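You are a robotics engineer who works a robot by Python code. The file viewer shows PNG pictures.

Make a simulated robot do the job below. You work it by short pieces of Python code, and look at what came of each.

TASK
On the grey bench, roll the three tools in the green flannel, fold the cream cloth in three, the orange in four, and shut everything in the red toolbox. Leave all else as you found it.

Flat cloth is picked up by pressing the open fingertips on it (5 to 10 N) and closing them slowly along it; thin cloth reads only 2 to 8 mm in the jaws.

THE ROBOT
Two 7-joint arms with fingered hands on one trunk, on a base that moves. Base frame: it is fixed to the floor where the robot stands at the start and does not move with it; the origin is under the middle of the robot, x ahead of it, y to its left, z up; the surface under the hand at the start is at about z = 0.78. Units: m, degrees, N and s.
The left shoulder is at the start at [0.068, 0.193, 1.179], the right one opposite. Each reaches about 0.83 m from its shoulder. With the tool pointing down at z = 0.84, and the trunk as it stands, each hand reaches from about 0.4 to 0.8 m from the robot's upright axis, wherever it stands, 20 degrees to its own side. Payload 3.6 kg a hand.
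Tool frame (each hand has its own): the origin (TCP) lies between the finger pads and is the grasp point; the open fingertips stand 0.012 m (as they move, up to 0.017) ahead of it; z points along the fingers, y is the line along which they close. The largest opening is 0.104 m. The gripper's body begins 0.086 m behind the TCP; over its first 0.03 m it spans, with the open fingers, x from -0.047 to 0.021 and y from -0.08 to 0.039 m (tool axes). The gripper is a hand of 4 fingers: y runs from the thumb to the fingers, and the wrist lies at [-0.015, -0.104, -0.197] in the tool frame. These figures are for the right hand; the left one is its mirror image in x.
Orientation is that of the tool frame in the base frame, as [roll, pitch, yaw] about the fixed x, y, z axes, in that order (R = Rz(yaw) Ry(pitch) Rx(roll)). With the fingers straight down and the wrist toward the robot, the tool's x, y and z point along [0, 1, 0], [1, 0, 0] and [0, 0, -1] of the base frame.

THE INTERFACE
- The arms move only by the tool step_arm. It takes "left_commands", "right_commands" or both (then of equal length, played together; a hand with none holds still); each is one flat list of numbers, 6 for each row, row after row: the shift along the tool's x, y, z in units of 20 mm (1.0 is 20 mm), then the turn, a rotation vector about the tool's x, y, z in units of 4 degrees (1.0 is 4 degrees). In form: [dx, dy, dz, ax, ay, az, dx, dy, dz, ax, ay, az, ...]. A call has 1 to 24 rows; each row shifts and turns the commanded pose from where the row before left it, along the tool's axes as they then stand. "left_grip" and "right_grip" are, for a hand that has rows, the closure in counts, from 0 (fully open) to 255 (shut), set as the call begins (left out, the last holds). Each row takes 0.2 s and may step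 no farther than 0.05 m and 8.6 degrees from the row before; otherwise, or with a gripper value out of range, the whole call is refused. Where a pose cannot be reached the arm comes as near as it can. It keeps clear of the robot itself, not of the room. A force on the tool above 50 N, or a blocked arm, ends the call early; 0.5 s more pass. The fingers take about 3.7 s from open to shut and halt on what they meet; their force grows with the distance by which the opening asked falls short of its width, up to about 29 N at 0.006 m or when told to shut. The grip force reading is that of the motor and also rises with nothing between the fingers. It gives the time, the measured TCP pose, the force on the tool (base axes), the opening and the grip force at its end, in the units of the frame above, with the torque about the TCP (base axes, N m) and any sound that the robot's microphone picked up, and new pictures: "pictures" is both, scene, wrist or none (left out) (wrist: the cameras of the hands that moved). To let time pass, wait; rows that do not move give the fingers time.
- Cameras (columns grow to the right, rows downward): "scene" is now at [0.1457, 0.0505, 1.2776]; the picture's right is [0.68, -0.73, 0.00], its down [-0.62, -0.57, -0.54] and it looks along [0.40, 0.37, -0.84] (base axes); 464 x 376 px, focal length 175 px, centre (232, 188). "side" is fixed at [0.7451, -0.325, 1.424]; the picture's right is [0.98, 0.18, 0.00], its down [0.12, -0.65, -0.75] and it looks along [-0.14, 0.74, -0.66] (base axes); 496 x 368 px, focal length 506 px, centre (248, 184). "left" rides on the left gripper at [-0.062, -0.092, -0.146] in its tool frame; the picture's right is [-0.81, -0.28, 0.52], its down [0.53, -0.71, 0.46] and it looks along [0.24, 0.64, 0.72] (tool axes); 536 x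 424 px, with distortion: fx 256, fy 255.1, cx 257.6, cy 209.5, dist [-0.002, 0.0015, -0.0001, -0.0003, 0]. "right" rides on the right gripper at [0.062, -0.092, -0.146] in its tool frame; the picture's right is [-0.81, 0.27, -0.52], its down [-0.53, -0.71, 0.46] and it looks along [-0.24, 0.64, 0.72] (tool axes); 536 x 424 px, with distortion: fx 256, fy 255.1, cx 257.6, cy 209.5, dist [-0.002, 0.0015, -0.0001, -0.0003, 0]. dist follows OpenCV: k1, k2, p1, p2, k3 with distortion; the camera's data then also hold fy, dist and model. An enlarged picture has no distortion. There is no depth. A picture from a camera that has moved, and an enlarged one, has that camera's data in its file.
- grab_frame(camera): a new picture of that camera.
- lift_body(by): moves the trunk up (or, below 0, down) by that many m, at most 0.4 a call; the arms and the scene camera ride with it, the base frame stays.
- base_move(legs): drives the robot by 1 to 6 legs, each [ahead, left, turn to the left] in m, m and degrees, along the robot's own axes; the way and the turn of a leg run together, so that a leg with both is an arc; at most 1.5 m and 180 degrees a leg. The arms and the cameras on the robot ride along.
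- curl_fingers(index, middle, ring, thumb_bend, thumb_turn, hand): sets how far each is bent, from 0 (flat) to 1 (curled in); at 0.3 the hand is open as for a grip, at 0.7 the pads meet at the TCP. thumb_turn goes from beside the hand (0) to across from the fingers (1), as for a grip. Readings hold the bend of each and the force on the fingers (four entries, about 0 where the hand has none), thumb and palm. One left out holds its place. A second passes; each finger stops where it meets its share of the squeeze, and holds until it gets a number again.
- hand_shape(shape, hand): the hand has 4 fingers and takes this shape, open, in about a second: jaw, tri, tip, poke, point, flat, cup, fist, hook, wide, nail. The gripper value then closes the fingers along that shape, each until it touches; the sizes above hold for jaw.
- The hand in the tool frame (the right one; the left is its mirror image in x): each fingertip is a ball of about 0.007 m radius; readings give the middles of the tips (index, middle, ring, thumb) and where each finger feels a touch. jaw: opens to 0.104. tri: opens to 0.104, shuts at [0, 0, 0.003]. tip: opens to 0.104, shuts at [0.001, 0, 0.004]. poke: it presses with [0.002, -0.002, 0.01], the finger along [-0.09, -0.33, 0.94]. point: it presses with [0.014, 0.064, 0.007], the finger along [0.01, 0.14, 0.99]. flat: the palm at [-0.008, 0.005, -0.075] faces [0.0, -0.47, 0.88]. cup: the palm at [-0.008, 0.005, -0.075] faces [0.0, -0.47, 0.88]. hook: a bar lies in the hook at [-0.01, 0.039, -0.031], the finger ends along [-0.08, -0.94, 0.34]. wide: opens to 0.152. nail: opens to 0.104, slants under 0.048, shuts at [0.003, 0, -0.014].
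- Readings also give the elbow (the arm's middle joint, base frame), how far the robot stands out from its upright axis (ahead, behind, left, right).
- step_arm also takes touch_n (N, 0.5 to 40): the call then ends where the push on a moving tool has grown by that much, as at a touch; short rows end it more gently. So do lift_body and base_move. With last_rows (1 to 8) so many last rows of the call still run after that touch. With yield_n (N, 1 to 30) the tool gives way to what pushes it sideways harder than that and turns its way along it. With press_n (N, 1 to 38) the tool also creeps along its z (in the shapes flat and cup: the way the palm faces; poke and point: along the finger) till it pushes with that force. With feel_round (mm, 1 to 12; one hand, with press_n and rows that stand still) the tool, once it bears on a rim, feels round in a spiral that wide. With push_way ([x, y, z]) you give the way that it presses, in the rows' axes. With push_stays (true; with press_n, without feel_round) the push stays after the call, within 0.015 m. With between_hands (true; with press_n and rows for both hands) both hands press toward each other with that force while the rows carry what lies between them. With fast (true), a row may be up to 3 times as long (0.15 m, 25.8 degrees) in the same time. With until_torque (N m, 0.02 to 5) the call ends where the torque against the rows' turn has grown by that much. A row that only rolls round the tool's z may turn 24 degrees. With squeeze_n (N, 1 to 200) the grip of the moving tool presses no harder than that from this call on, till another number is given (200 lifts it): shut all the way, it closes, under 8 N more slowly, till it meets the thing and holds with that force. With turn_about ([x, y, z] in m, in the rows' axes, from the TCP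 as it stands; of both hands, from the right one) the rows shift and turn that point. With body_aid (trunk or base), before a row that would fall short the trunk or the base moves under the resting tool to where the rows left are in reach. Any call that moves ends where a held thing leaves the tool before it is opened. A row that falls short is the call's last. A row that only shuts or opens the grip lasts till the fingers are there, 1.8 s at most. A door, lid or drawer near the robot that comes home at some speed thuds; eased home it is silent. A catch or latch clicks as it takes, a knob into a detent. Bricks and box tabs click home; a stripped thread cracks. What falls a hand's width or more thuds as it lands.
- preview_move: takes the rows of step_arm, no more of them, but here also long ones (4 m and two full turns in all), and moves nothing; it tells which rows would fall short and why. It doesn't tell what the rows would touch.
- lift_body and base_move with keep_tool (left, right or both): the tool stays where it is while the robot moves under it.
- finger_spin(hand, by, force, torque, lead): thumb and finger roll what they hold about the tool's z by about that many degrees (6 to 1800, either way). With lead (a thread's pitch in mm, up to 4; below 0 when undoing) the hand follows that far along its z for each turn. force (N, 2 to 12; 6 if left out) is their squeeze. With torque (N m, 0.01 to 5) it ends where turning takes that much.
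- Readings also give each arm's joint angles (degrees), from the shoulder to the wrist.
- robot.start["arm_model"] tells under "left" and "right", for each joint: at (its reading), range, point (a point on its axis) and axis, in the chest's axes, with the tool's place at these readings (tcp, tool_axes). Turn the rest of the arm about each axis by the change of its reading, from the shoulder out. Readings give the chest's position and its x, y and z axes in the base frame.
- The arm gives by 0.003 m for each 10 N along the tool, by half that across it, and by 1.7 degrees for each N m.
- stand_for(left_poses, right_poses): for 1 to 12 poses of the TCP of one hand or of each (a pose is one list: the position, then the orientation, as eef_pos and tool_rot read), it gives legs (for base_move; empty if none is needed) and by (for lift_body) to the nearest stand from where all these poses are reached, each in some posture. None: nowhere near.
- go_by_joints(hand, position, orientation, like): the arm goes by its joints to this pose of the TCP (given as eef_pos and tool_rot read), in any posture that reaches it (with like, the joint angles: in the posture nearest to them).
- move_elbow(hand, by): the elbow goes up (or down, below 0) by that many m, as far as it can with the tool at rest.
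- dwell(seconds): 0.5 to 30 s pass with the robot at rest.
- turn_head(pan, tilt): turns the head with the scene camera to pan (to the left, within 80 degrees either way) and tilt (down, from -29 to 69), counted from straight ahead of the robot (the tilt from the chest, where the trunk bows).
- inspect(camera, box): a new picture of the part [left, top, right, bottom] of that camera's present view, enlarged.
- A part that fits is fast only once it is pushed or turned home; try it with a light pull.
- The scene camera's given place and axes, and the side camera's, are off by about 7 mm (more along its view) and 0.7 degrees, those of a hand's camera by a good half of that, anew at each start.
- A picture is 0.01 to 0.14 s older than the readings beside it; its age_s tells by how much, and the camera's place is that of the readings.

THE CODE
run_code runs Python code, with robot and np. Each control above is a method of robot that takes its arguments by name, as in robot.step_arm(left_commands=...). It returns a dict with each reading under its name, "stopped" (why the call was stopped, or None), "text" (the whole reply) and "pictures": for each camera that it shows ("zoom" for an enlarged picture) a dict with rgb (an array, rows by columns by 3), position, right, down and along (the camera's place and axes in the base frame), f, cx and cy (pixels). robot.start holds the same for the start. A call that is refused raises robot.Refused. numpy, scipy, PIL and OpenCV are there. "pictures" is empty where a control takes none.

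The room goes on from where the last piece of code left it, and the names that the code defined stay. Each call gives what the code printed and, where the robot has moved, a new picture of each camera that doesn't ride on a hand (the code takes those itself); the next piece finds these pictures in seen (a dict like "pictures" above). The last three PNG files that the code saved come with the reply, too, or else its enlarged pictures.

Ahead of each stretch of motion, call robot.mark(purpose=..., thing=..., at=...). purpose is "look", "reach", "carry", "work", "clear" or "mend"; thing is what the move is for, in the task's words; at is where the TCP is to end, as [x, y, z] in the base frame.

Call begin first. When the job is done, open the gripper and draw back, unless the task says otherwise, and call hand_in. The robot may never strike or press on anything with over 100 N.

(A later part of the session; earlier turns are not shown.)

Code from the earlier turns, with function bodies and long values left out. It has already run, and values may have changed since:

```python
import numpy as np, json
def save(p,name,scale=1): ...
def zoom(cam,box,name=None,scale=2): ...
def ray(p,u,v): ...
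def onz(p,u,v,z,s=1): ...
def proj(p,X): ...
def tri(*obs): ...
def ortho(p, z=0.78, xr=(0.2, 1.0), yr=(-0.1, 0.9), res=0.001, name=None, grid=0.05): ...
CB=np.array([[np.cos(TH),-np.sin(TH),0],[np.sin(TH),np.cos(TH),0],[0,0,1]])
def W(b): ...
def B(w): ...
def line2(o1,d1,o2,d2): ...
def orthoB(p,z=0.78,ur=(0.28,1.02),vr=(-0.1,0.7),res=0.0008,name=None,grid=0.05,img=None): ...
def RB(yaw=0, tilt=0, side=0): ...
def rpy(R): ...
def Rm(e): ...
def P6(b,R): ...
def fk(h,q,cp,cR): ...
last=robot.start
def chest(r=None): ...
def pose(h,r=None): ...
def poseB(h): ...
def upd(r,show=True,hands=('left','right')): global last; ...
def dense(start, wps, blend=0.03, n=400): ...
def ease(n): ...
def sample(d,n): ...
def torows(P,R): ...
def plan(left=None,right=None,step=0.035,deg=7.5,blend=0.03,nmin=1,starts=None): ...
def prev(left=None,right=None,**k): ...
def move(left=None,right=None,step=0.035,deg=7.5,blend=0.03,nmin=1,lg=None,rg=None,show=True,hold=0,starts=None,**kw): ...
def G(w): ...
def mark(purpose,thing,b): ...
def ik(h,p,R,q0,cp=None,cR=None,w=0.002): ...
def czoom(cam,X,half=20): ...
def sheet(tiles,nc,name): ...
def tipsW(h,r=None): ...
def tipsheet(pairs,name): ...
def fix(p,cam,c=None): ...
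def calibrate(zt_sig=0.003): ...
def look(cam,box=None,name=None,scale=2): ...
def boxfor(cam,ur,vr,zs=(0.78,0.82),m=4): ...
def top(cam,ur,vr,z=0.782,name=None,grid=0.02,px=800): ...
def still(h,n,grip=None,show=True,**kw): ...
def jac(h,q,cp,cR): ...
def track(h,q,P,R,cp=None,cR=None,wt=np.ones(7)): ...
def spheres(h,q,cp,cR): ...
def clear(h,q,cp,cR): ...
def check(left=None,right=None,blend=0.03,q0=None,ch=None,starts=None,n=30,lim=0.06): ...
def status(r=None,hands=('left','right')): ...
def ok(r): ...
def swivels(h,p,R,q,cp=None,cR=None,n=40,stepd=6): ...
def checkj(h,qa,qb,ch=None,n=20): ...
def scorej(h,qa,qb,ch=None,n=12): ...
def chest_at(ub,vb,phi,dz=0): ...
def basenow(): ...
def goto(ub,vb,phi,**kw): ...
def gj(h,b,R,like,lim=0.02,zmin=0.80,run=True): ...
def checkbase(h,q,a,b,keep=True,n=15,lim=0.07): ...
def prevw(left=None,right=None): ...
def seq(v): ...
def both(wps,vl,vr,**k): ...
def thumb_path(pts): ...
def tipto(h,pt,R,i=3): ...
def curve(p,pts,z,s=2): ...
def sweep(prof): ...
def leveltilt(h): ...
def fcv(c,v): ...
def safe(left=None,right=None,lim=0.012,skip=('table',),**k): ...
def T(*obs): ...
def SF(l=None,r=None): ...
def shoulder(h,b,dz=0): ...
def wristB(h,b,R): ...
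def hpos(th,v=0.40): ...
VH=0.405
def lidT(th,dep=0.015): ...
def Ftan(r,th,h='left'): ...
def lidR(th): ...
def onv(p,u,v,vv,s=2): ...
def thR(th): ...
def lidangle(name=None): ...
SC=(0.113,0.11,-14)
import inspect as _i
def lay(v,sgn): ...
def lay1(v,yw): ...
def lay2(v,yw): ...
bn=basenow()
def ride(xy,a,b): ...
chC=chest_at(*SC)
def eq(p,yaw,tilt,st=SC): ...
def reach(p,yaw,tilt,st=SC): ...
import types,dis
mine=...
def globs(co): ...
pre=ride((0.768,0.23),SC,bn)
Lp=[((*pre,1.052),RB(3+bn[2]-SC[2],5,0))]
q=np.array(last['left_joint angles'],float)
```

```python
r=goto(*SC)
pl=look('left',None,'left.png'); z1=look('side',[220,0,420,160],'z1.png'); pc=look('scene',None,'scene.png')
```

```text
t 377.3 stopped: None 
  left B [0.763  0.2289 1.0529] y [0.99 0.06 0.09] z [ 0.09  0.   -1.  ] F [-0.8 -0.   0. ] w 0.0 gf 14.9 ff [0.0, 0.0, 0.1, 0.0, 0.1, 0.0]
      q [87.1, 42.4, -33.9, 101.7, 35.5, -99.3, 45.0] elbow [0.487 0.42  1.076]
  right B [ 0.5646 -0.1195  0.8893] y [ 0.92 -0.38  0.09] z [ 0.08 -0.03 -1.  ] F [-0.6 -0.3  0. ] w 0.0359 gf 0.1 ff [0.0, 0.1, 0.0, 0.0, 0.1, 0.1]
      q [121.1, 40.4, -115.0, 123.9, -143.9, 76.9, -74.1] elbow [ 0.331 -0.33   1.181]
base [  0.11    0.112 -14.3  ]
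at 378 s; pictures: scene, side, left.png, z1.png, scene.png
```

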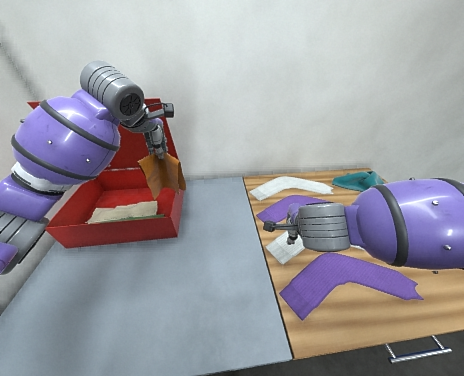

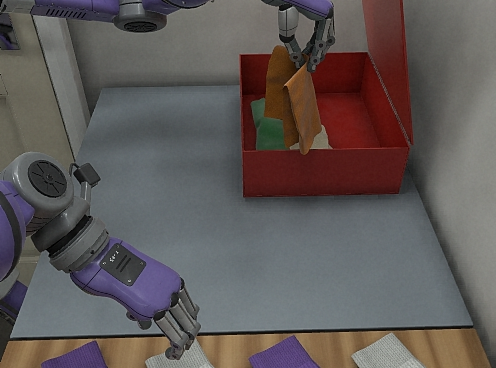

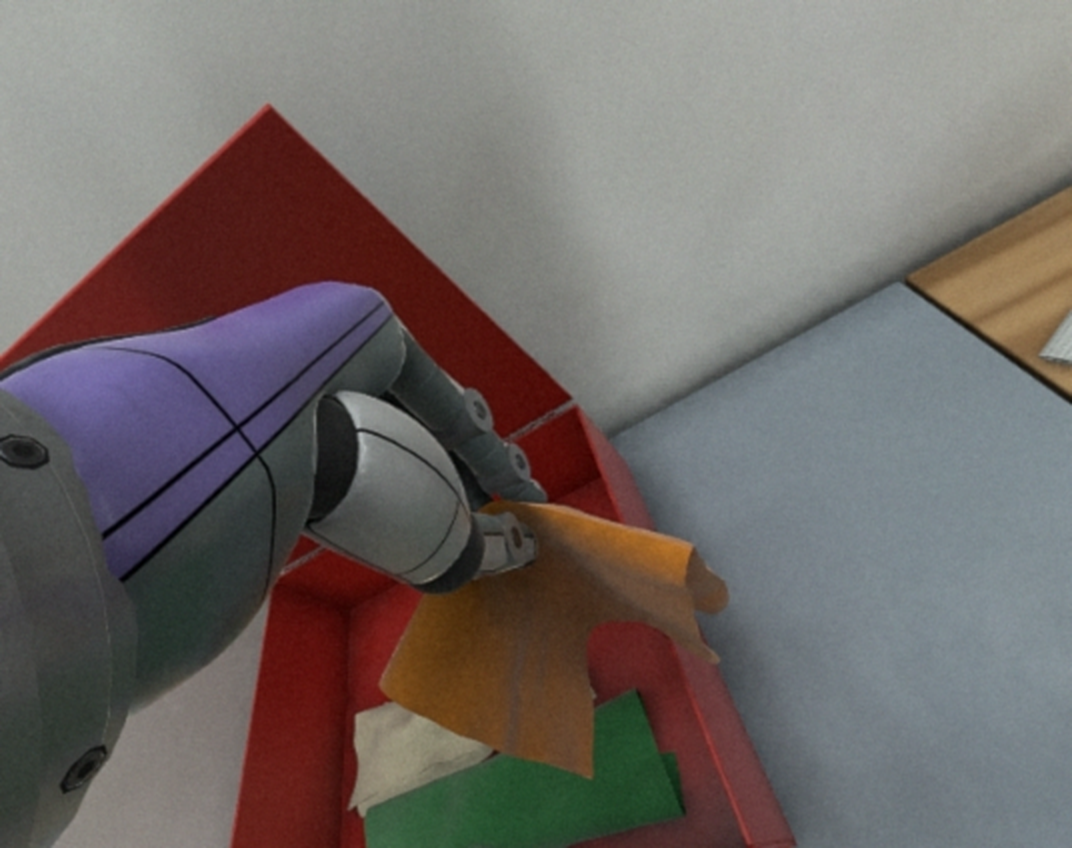

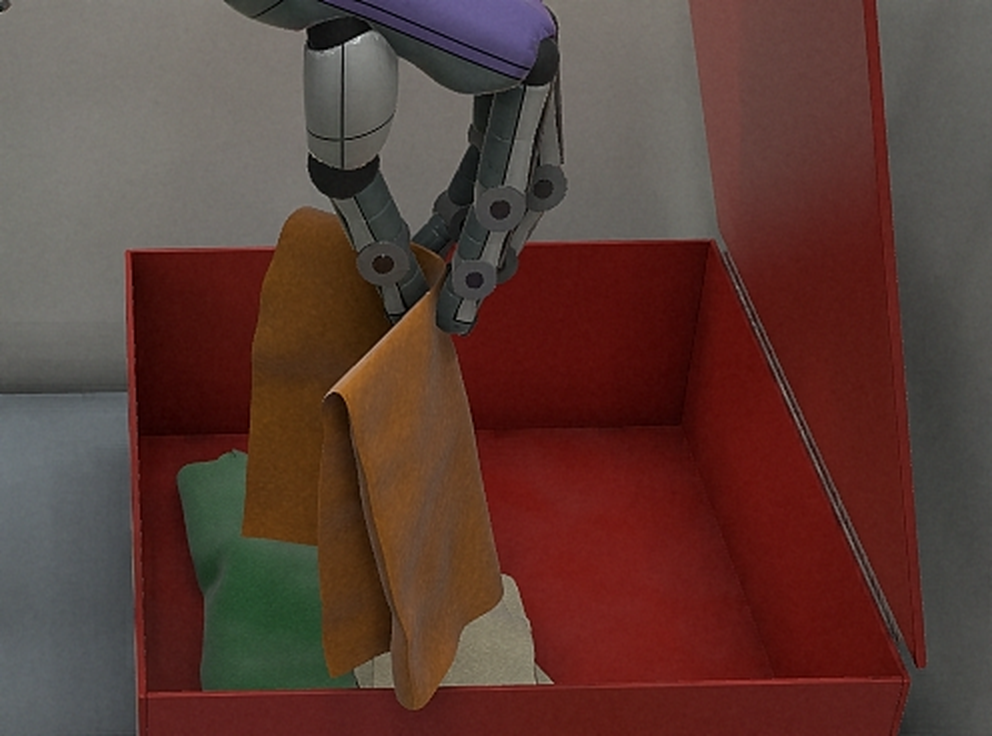

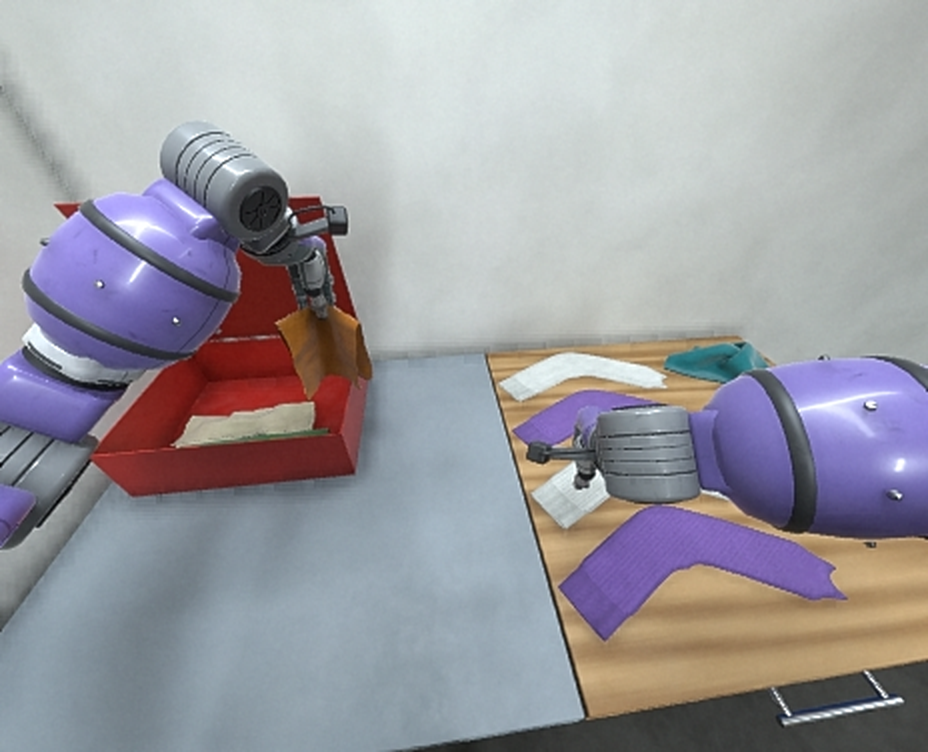

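```python
z3=look('scene',[120,140,200,225],'z3.png')
pT,RT=poseB('left')
for nm,o in [('th R',((z1,331,677),(pl,718,662))),('th L',((z1,243,537),(pl,592,778))),('fin R',((z1,415,708),(pl,724,603))),('crest R',((z1,330,395),(pl,694,546))),('crest L',((z1,305,208),(pl,382,683)))]:
    x_,e_=T(*o); print(nm,x_,e_,'rel',np.round(x_-pT,3))
print('keel',onv(z1,502,595,0.229)-pT)
for nm,(a_,b_),zz in [('roll far R',(637,690),0.79),('roll near R',(685,815),0.785),('cream L far',(358,712),0.79),('cream L near',(350,808),0.79)]:
    print(nm,np.round(B(onz(pl,a_,b_,zz,2)),3))
```

```text
th R [0.7333 0.2061 0.9121] [0.0004, 0.0004] rel [-0.03  -0.023 -0.141]
th L [0.7042 0.2802 0.9233] [0.0009, 0.0009] rel [-0.059  0.051 -0.13 ]
fin R [0.7608 0.192  0.9075] [0.0022, 0.0022] rel [-0.002 -0.037 -0.145]
crest R [0.7271 0.1765 1.0458] [0.0016, 0.0016] rel [-0.036 -0.052 -0.007]
crest L [0.7252 0.2868 1.0547] [0.0007, 0.0007] rel [-0.038  0.058  0.002]
keel [ 0.0336  0.0001 -0.1221]
roll far R [0.766 0.289 0.79 ]
roll near R [0.691 0.285 0.785]
cream L far [0.834 0.567 0.79 ]
cream L near [0.759 0.573 0.79 ]
at 380 s; pictures: z3.png
```

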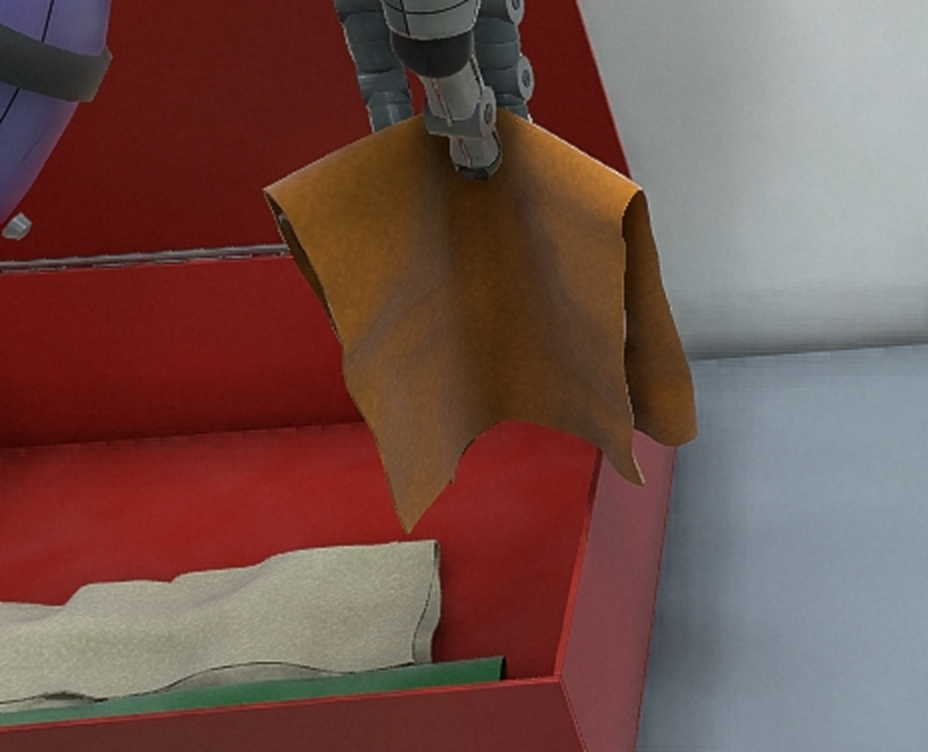

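```python
VO=0.312
Lp=[((0.760,0.30,1.052),RB(3,3,0)),((0.750,VO,1.0),RB(3,1,0)),((0.742,VO,0.962),RB(3,0,0)),((0.756,VO,0.926),RB(3,0,0)),((0.79,VO,0.902),RB(3,0,0))]
check(left=Lp,blend=0.015)
r=safe(left=Lp,step=0.016,blend=0.015,lim=0.02)
pl=look('left',None,'left.png'); z1=look('side',[230,40,420,190],'z1.png'); z3=look('scene',[70,160,200,260],'z3.png')
```

```text
left end q [ 70.  48. -31.  89.  37. -76.  37.] elbow [0.438 0.458 1.033] margins [ 83.  65. 113.  40. 121.  16. 127.] {}
19 rows
t 383.7 stopped: None 
  left B [0.7912 0.3123 0.9012] y [ 1.    0.05 -0.  ] z [-0. -0. -1.] F [-0.3 -0.   0.2] w 0.0 gf 15.2 ff [0.1, 0.1, 0.0, 0.1, 0.0, 0.1]
      q [69.7, 48.1, -30.9, 88.4, 36.8, -76.5, 36.3] elbow [0.44  0.457 1.032]
at 384 s; pictures: scene, side, left.png, z1.png, z3.png
```

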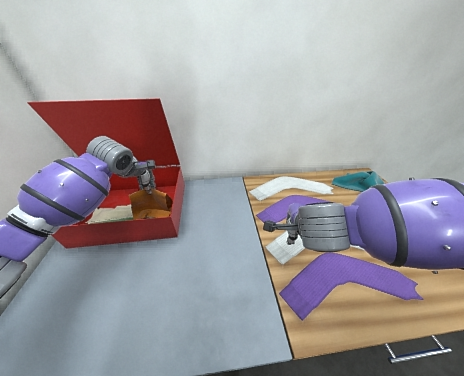

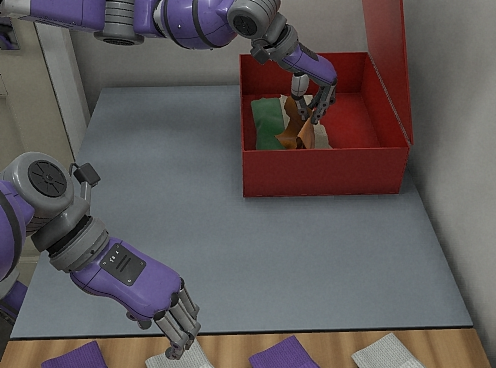

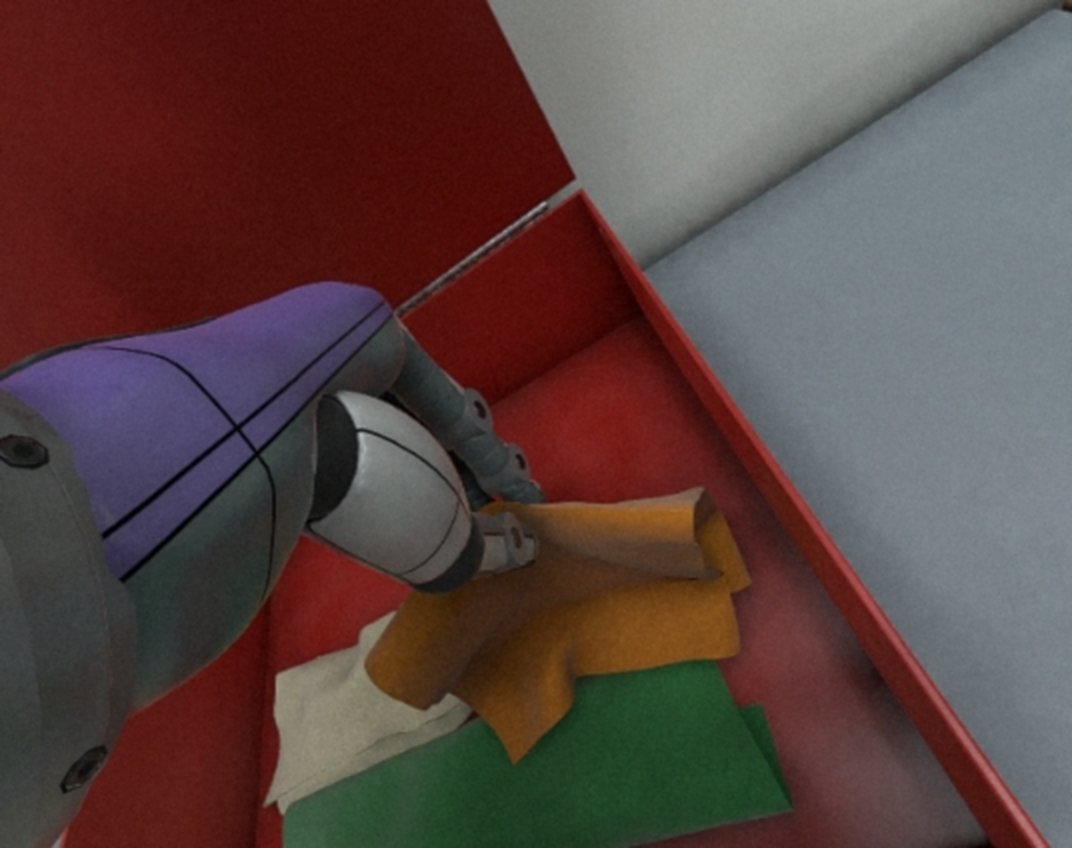

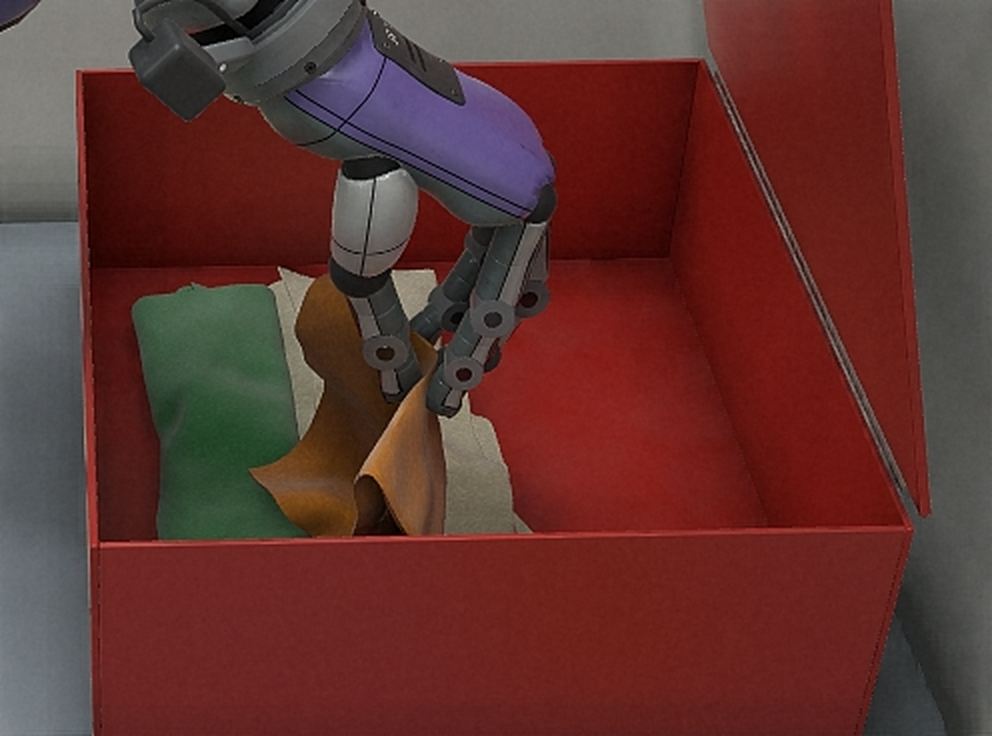

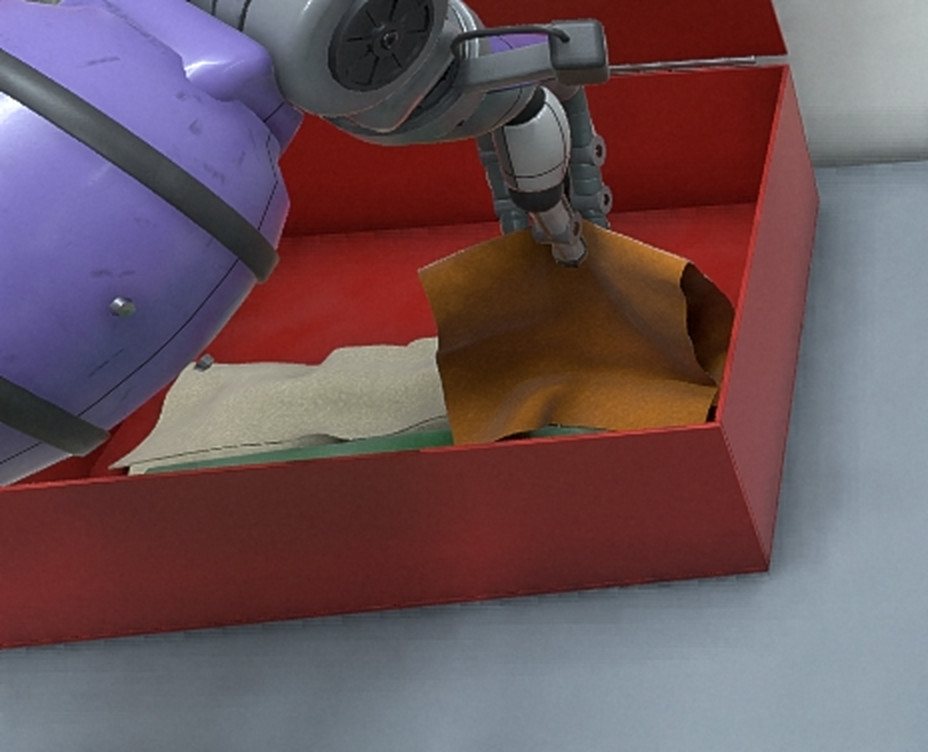

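```python
Lp=[((0.83,VO,0.888),RB(3,0,0)),((0.866,VO,0.85),RB(3,0,0))]
r=safe(left=Lp,step=0.014,blend=0.015,lim=0.015)
pl=look('left',None,'left.png'); z1=look('side',[230,40,420,190],'z1.png'); z3=look('scene',[70,160,200,260],'z3.png')
```

```text
10 rows
t 386.1 stopped: None 
  left B [0.8665 0.3118 0.8506] y [1.   0.05 0.  ] z [ 0. -0. -1.] F [-0.4  0.1  0.4] w 0.0 gf 15.3 ff [0.0, 0.0, 0.0, 0.1, 0.0, 0.0]
      q [79.3, 35.8, -34.2, 57.7, 33.8, -62.0, 24.4] elbow [0.48  0.392 1.035]
at 386 s; pictures: scene, side, left.png, z1.png, z3.png
```

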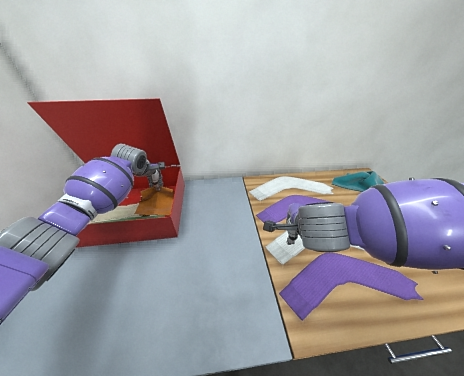

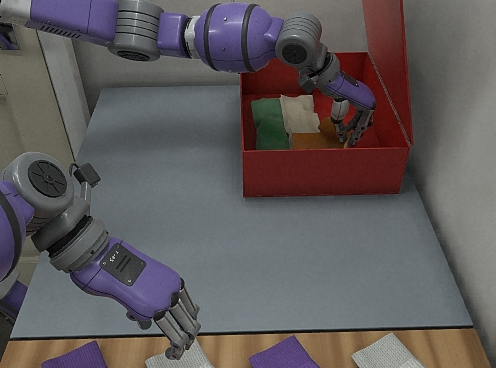

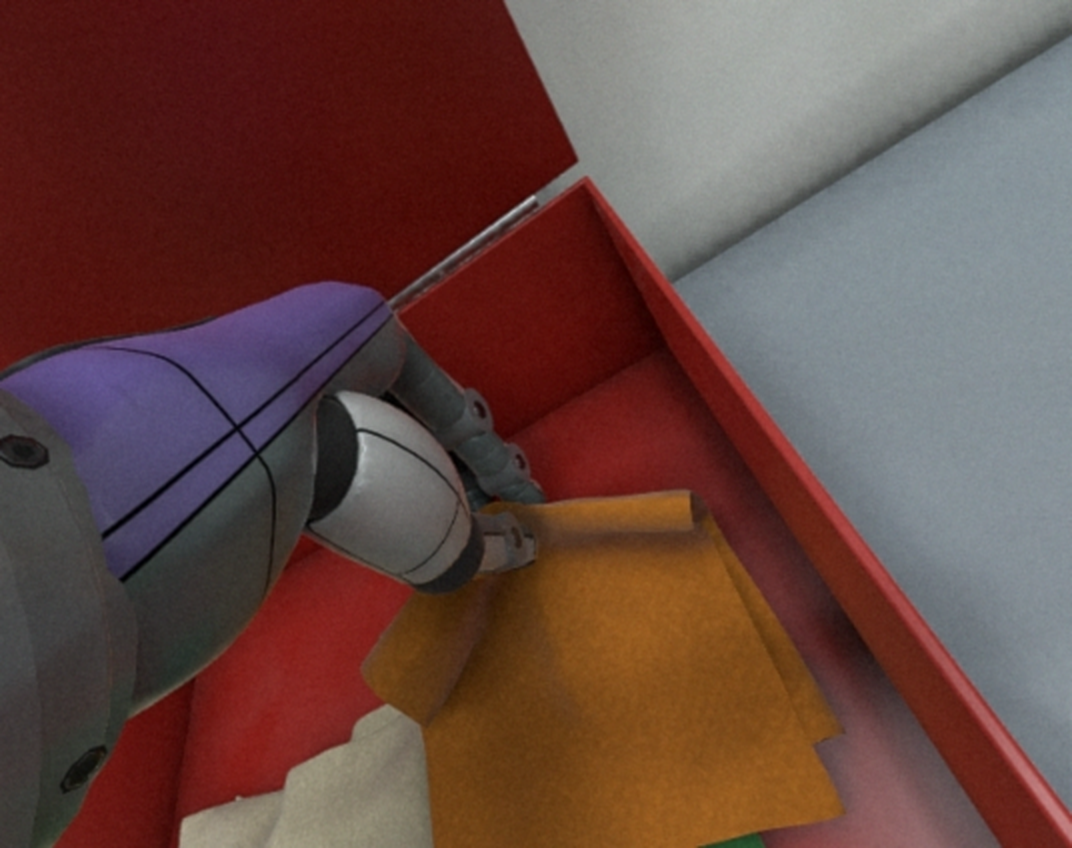

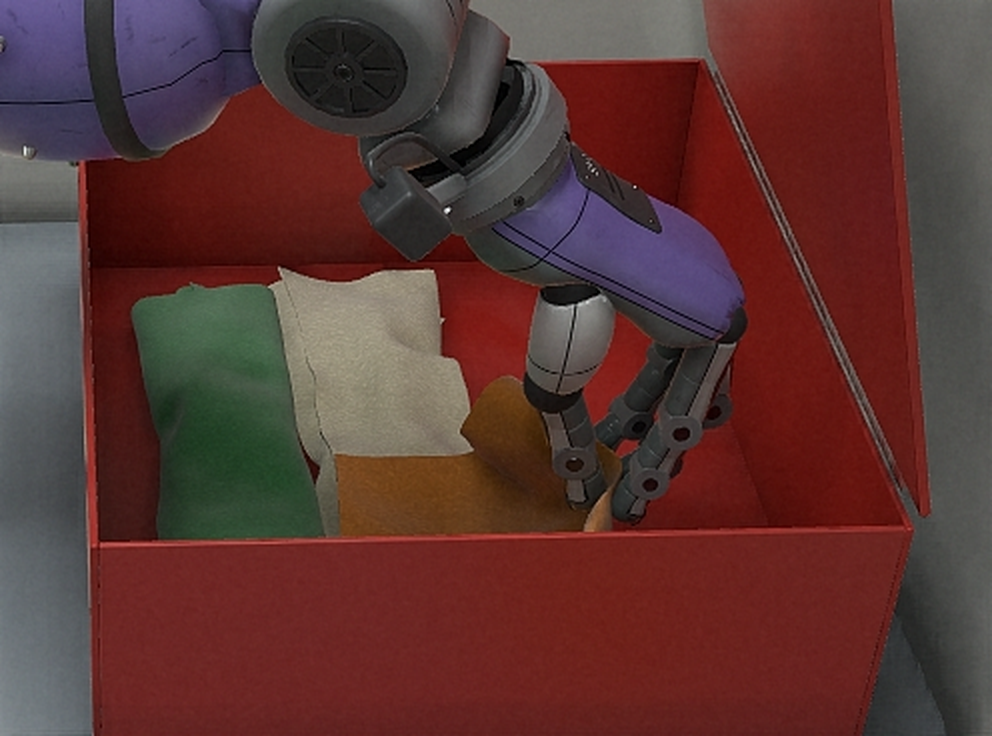

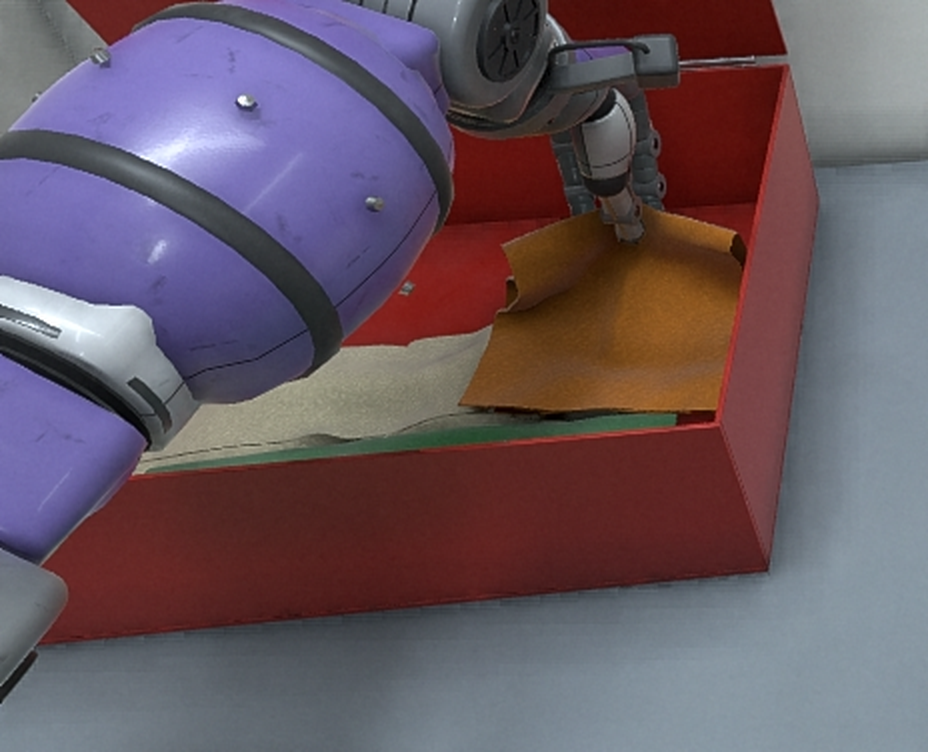

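```python
pT,RT=poseB('left')
for nm,(a_,b_),vv in [('knuck',(746,315),0.31),('knuck',(746,315),0.325),('PIP mid',(733,410),0.325),('DIP',(685,465),0.325),('thumb tip',(585,505),0.312)]:
    print(nm,np.round(onv(z1,a_,b_,vv)-pT,3))
print('hem R top',B(onz(pl,843,815,0.792,2)),'hem R bottom',B(onz(pl,843,735,0.787,2)),'hem L',T((z1,336,456),(z3,458,404)))
print('crest R',T((pl,692,493),(z3,737,233)),'crest L',T((pl,363,668),(z3,503,246),(z1,515,377)))
Lp=[((0.888,VO,0.812),RB(3,0,0))]
check(left=Lp)
```

```text
knuck [ 0.039 -0.002  0.076]
knuck [0.044 0.013 0.067]
PIP mid [0.046 0.013 0.024]
DIP [ 0.031  0.013 -0.002]
thumb tip [-0.009  0.    -0.011]
hem R top [0.764 0.262 0.792] hem R bottom [0.7811 0.2514 0.787 ] hem L (array([0.7688, 0.3926, 0.8078]), [0.0001, 0.0001])
crest R (array([0.8461, 0.2524, 0.8469]), [0.0006, 0.0006]) crest L (array([0.8358, 0.373 , 0.8592]), [0.0015, 0.0014, 0.0007])
left end q [ 84.  29. -35.  39.  34. -52.  18.] elbow [0.497 0.355 1.043] margins [ 86.  52. 112.  37. 130.  53. 148.] {'bR': (0.051, 'cam', 29), 'bB': (0.024, 'knuck', 28), 'lid0': (0.01, 'knuck', 30), 'lid1': (0.03, 'hand', 13), 'lid2': (0.056, 'hand', 6)}
at 386 s; pictures: none, as the robot has not moved
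```

```python
Lp=[((0.880,VO,0.833),RB(3,1,0)),((0.888,VO,0.810),RB(3,2,0))]
r=move(left=Lp,step=0.011,blend=0.01)
pl=look('left',None,'left.png'); z1=look('side',[260,70,420,190],'z1.png'); z3=look('scene',[100,160,200,240],'z3.png')
```

```text
7 rows
t 387.8 stopped: None 
  left B [0.8873 0.3124 0.8103] y [1.   0.05 0.03] z [ 0.03  0.   -1.  ] F [-0.5 -0.1  0.9] w 0.0 gf 15.0 ff [0.0, 0.0, 0.0, 0.1, 0.0, 0.0]
      q [81.4, 30.3, -34.8, 43.1, 32.4, -50.9, 20.1] elbow [0.49  0.364 1.034]
at 388 s; pictures: scene, side, left.png, z1.png, z3.png
```

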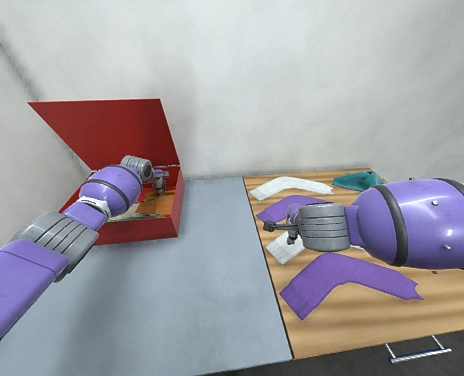

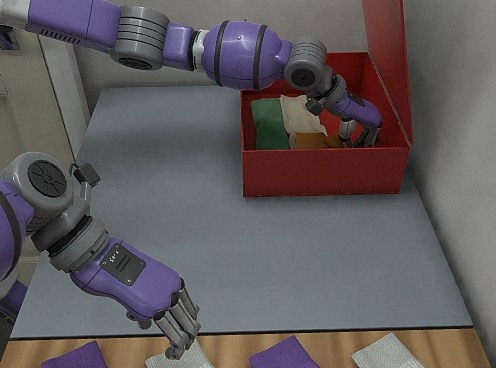

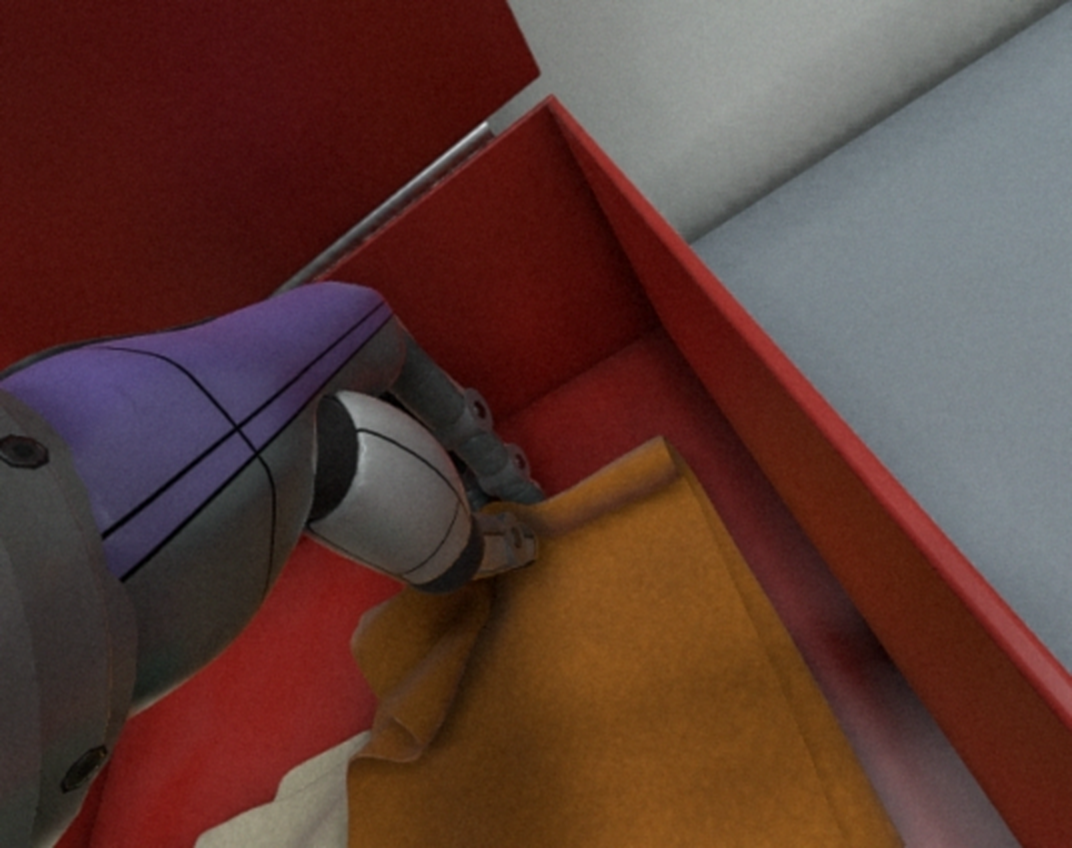

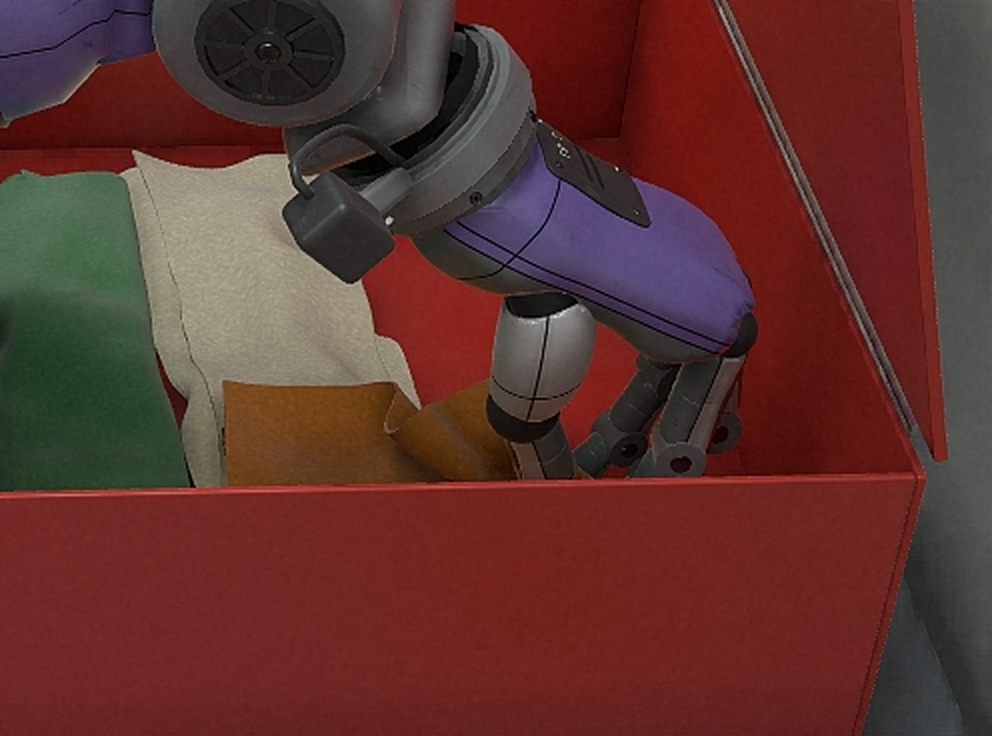

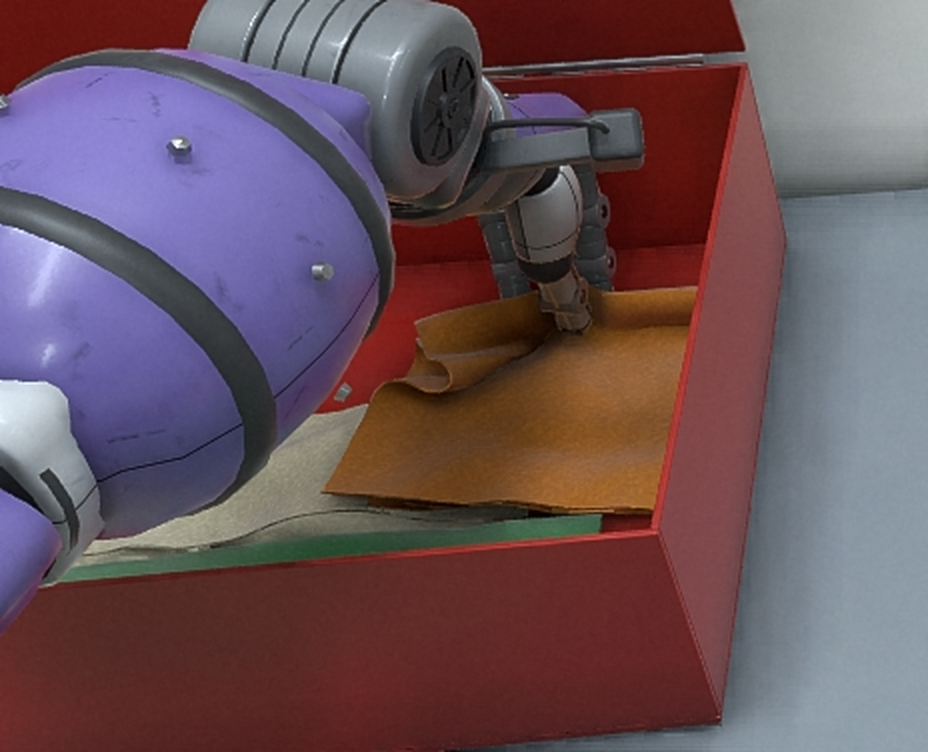

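```python
mark('clear','orange cloth',(0.893,VO,0.808))
r=move(left=[((0.893,VO,0.808),RB(3,4,0))],nmin=5,lg=G(0.028))
print(np.round([B(t) for t in tipsW('left')],4))
pl=look('left',None,'left.png'); z1=look('side',[260,70,420,190],'z1.png'); z3=look('scene',[100,160,200,240],'z3.png')
```

```text
5 rows
t 389.1 stopped: None 
  left B [0.8931 0.3119 0.8077] y [1.   0.05 0.07] z [ 0.07  0.01 -1.  ] F [-0.5  0.1  0.4] w 0.0289 gf 0.1 ff [0.1, 0.0, 0.0, 0.1, 0.1, 0.1]
      q [81.3, 29.8, -34.9, 41.9, 31.3, -48.2, 20.5] elbow [0.491 0.36  1.032]
[[0.9153 0.3067 0.805 ]
 [0.9136 0.324  0.8052]
 [0.9142 0.3414 0.8094]
 [0.8715 0.3109 0.8029]]
at 389 s; pictures: scene, side, left.png, z1.png, z3.png
```

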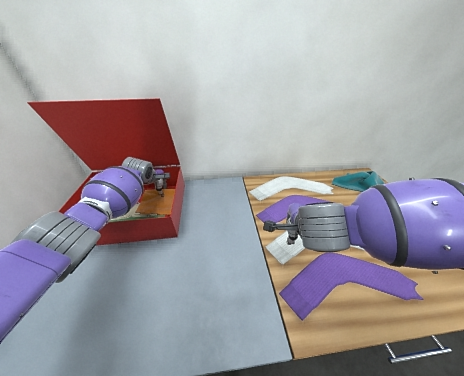

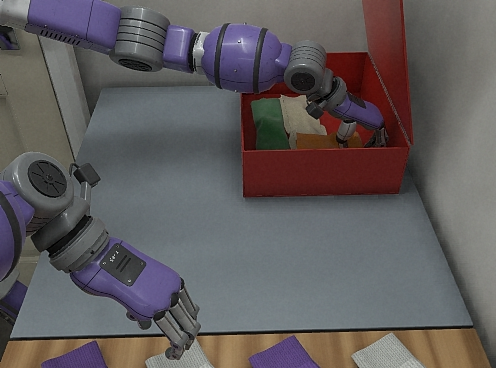

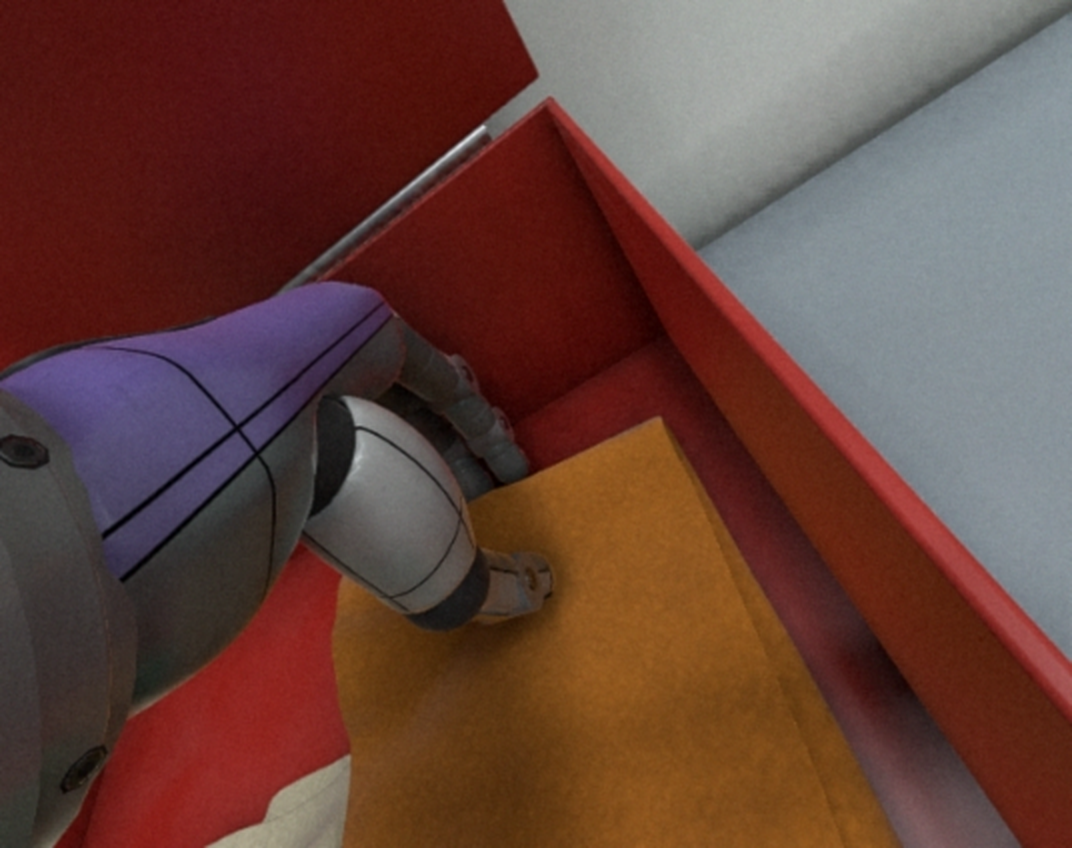

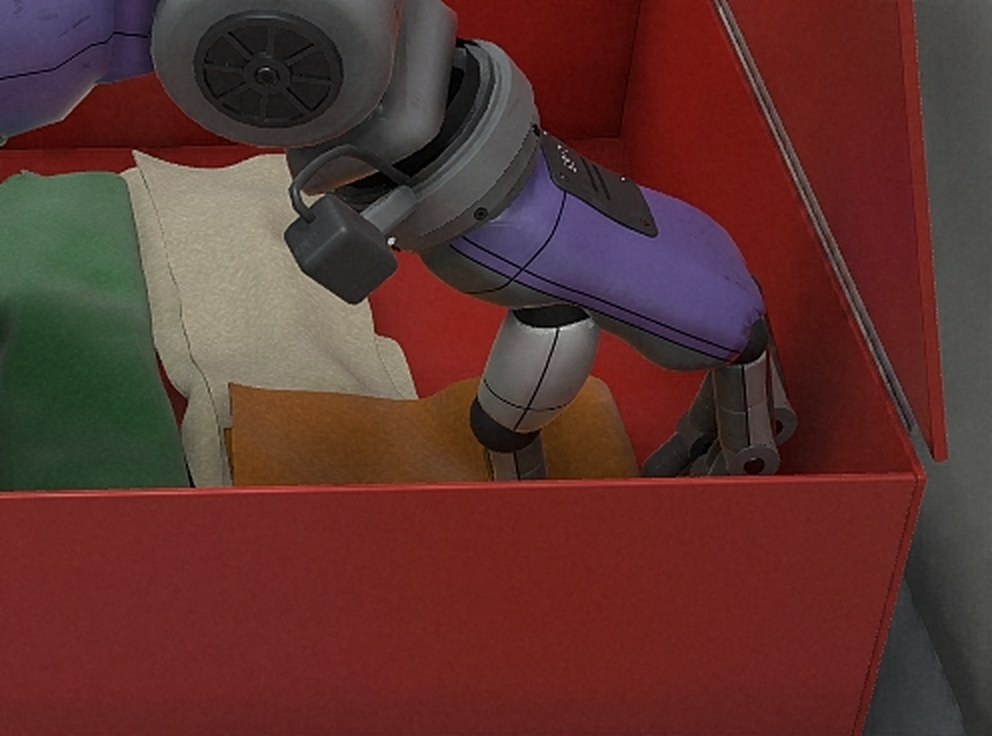

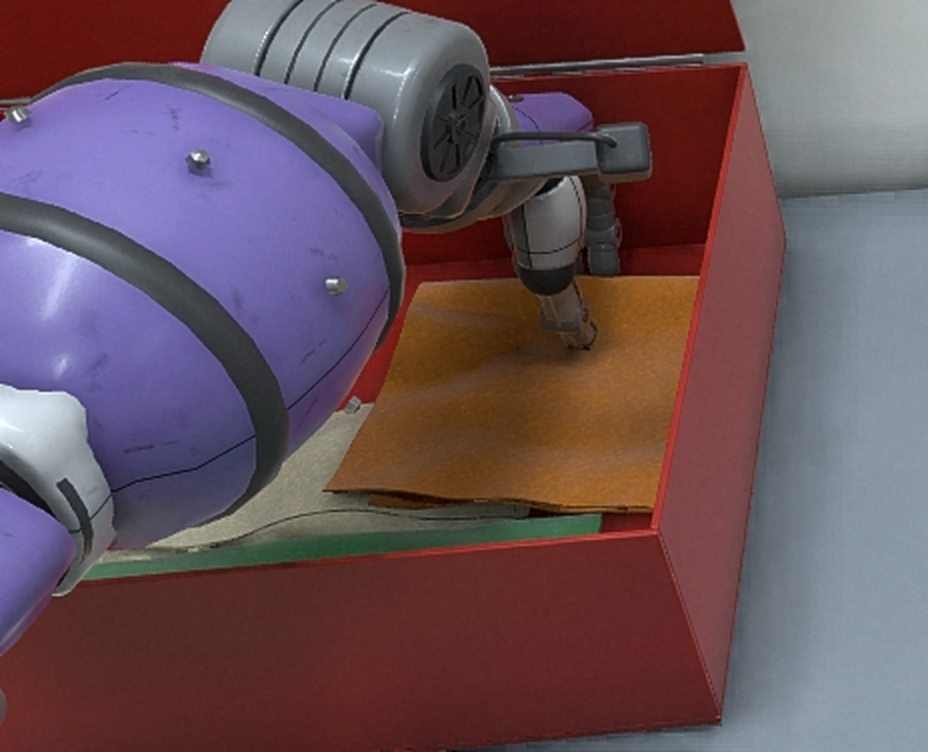

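```python
Lp=[((0.892,VO,0.83),RB(3,5,0)),((0.868,0.315,0.865),RB(2,7,0)),((0.815,0.325,0.96),RB(0,10,0)),((0.795,0.335,1.04),RB(0,13,0))]
check(left=Lp,blend=0.015)
mark('clear','orange cloth',(0.795,0.335,1.04))
r=move(left=Lp,step=0.028,blend=0.015)
pl=look('left',None,'left.png'); z1=look('side',[230,40,420,190],'z1.png'); z3=look('scene',[70,160,200,260],'z3.png')
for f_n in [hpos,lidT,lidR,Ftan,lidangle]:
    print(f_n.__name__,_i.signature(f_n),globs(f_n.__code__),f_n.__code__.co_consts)
for th in [0,20,40,50,60,70,74.4]:
    print(th,np.round(hpos(th,VH),4),np.round(lidT(th,0.015),4),np.round((CB.T@lidR(th))[:,2],2))
```

```text
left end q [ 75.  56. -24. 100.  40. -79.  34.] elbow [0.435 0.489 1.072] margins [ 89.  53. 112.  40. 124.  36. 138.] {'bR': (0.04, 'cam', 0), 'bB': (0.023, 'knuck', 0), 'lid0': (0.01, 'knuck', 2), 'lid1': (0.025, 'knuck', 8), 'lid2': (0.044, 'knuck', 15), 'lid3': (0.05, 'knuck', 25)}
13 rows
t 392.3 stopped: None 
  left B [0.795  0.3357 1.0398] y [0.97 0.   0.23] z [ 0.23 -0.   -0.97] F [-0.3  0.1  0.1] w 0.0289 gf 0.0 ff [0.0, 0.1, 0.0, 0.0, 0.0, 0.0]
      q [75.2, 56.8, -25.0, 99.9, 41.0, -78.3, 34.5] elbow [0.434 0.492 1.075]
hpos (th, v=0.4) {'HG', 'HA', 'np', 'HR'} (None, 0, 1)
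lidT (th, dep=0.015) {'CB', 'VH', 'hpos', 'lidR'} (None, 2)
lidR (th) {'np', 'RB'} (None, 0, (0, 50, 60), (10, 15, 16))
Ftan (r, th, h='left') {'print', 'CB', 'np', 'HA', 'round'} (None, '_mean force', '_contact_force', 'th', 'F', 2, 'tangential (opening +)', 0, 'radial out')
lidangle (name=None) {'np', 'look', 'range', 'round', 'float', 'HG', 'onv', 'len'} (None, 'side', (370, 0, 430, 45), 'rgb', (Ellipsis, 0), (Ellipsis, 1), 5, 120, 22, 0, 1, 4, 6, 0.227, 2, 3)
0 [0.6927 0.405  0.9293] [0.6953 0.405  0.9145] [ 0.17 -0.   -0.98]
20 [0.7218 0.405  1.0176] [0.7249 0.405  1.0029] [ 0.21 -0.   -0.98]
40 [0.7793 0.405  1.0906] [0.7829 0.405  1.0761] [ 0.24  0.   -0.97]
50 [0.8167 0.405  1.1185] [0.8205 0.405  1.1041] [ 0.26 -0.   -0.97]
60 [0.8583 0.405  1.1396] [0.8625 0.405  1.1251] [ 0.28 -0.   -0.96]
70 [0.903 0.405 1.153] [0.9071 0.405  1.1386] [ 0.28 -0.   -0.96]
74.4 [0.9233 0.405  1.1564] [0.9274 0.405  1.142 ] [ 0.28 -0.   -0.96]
at 392 s; pictures: scene, side, left.png, z1.png, z3.png
```

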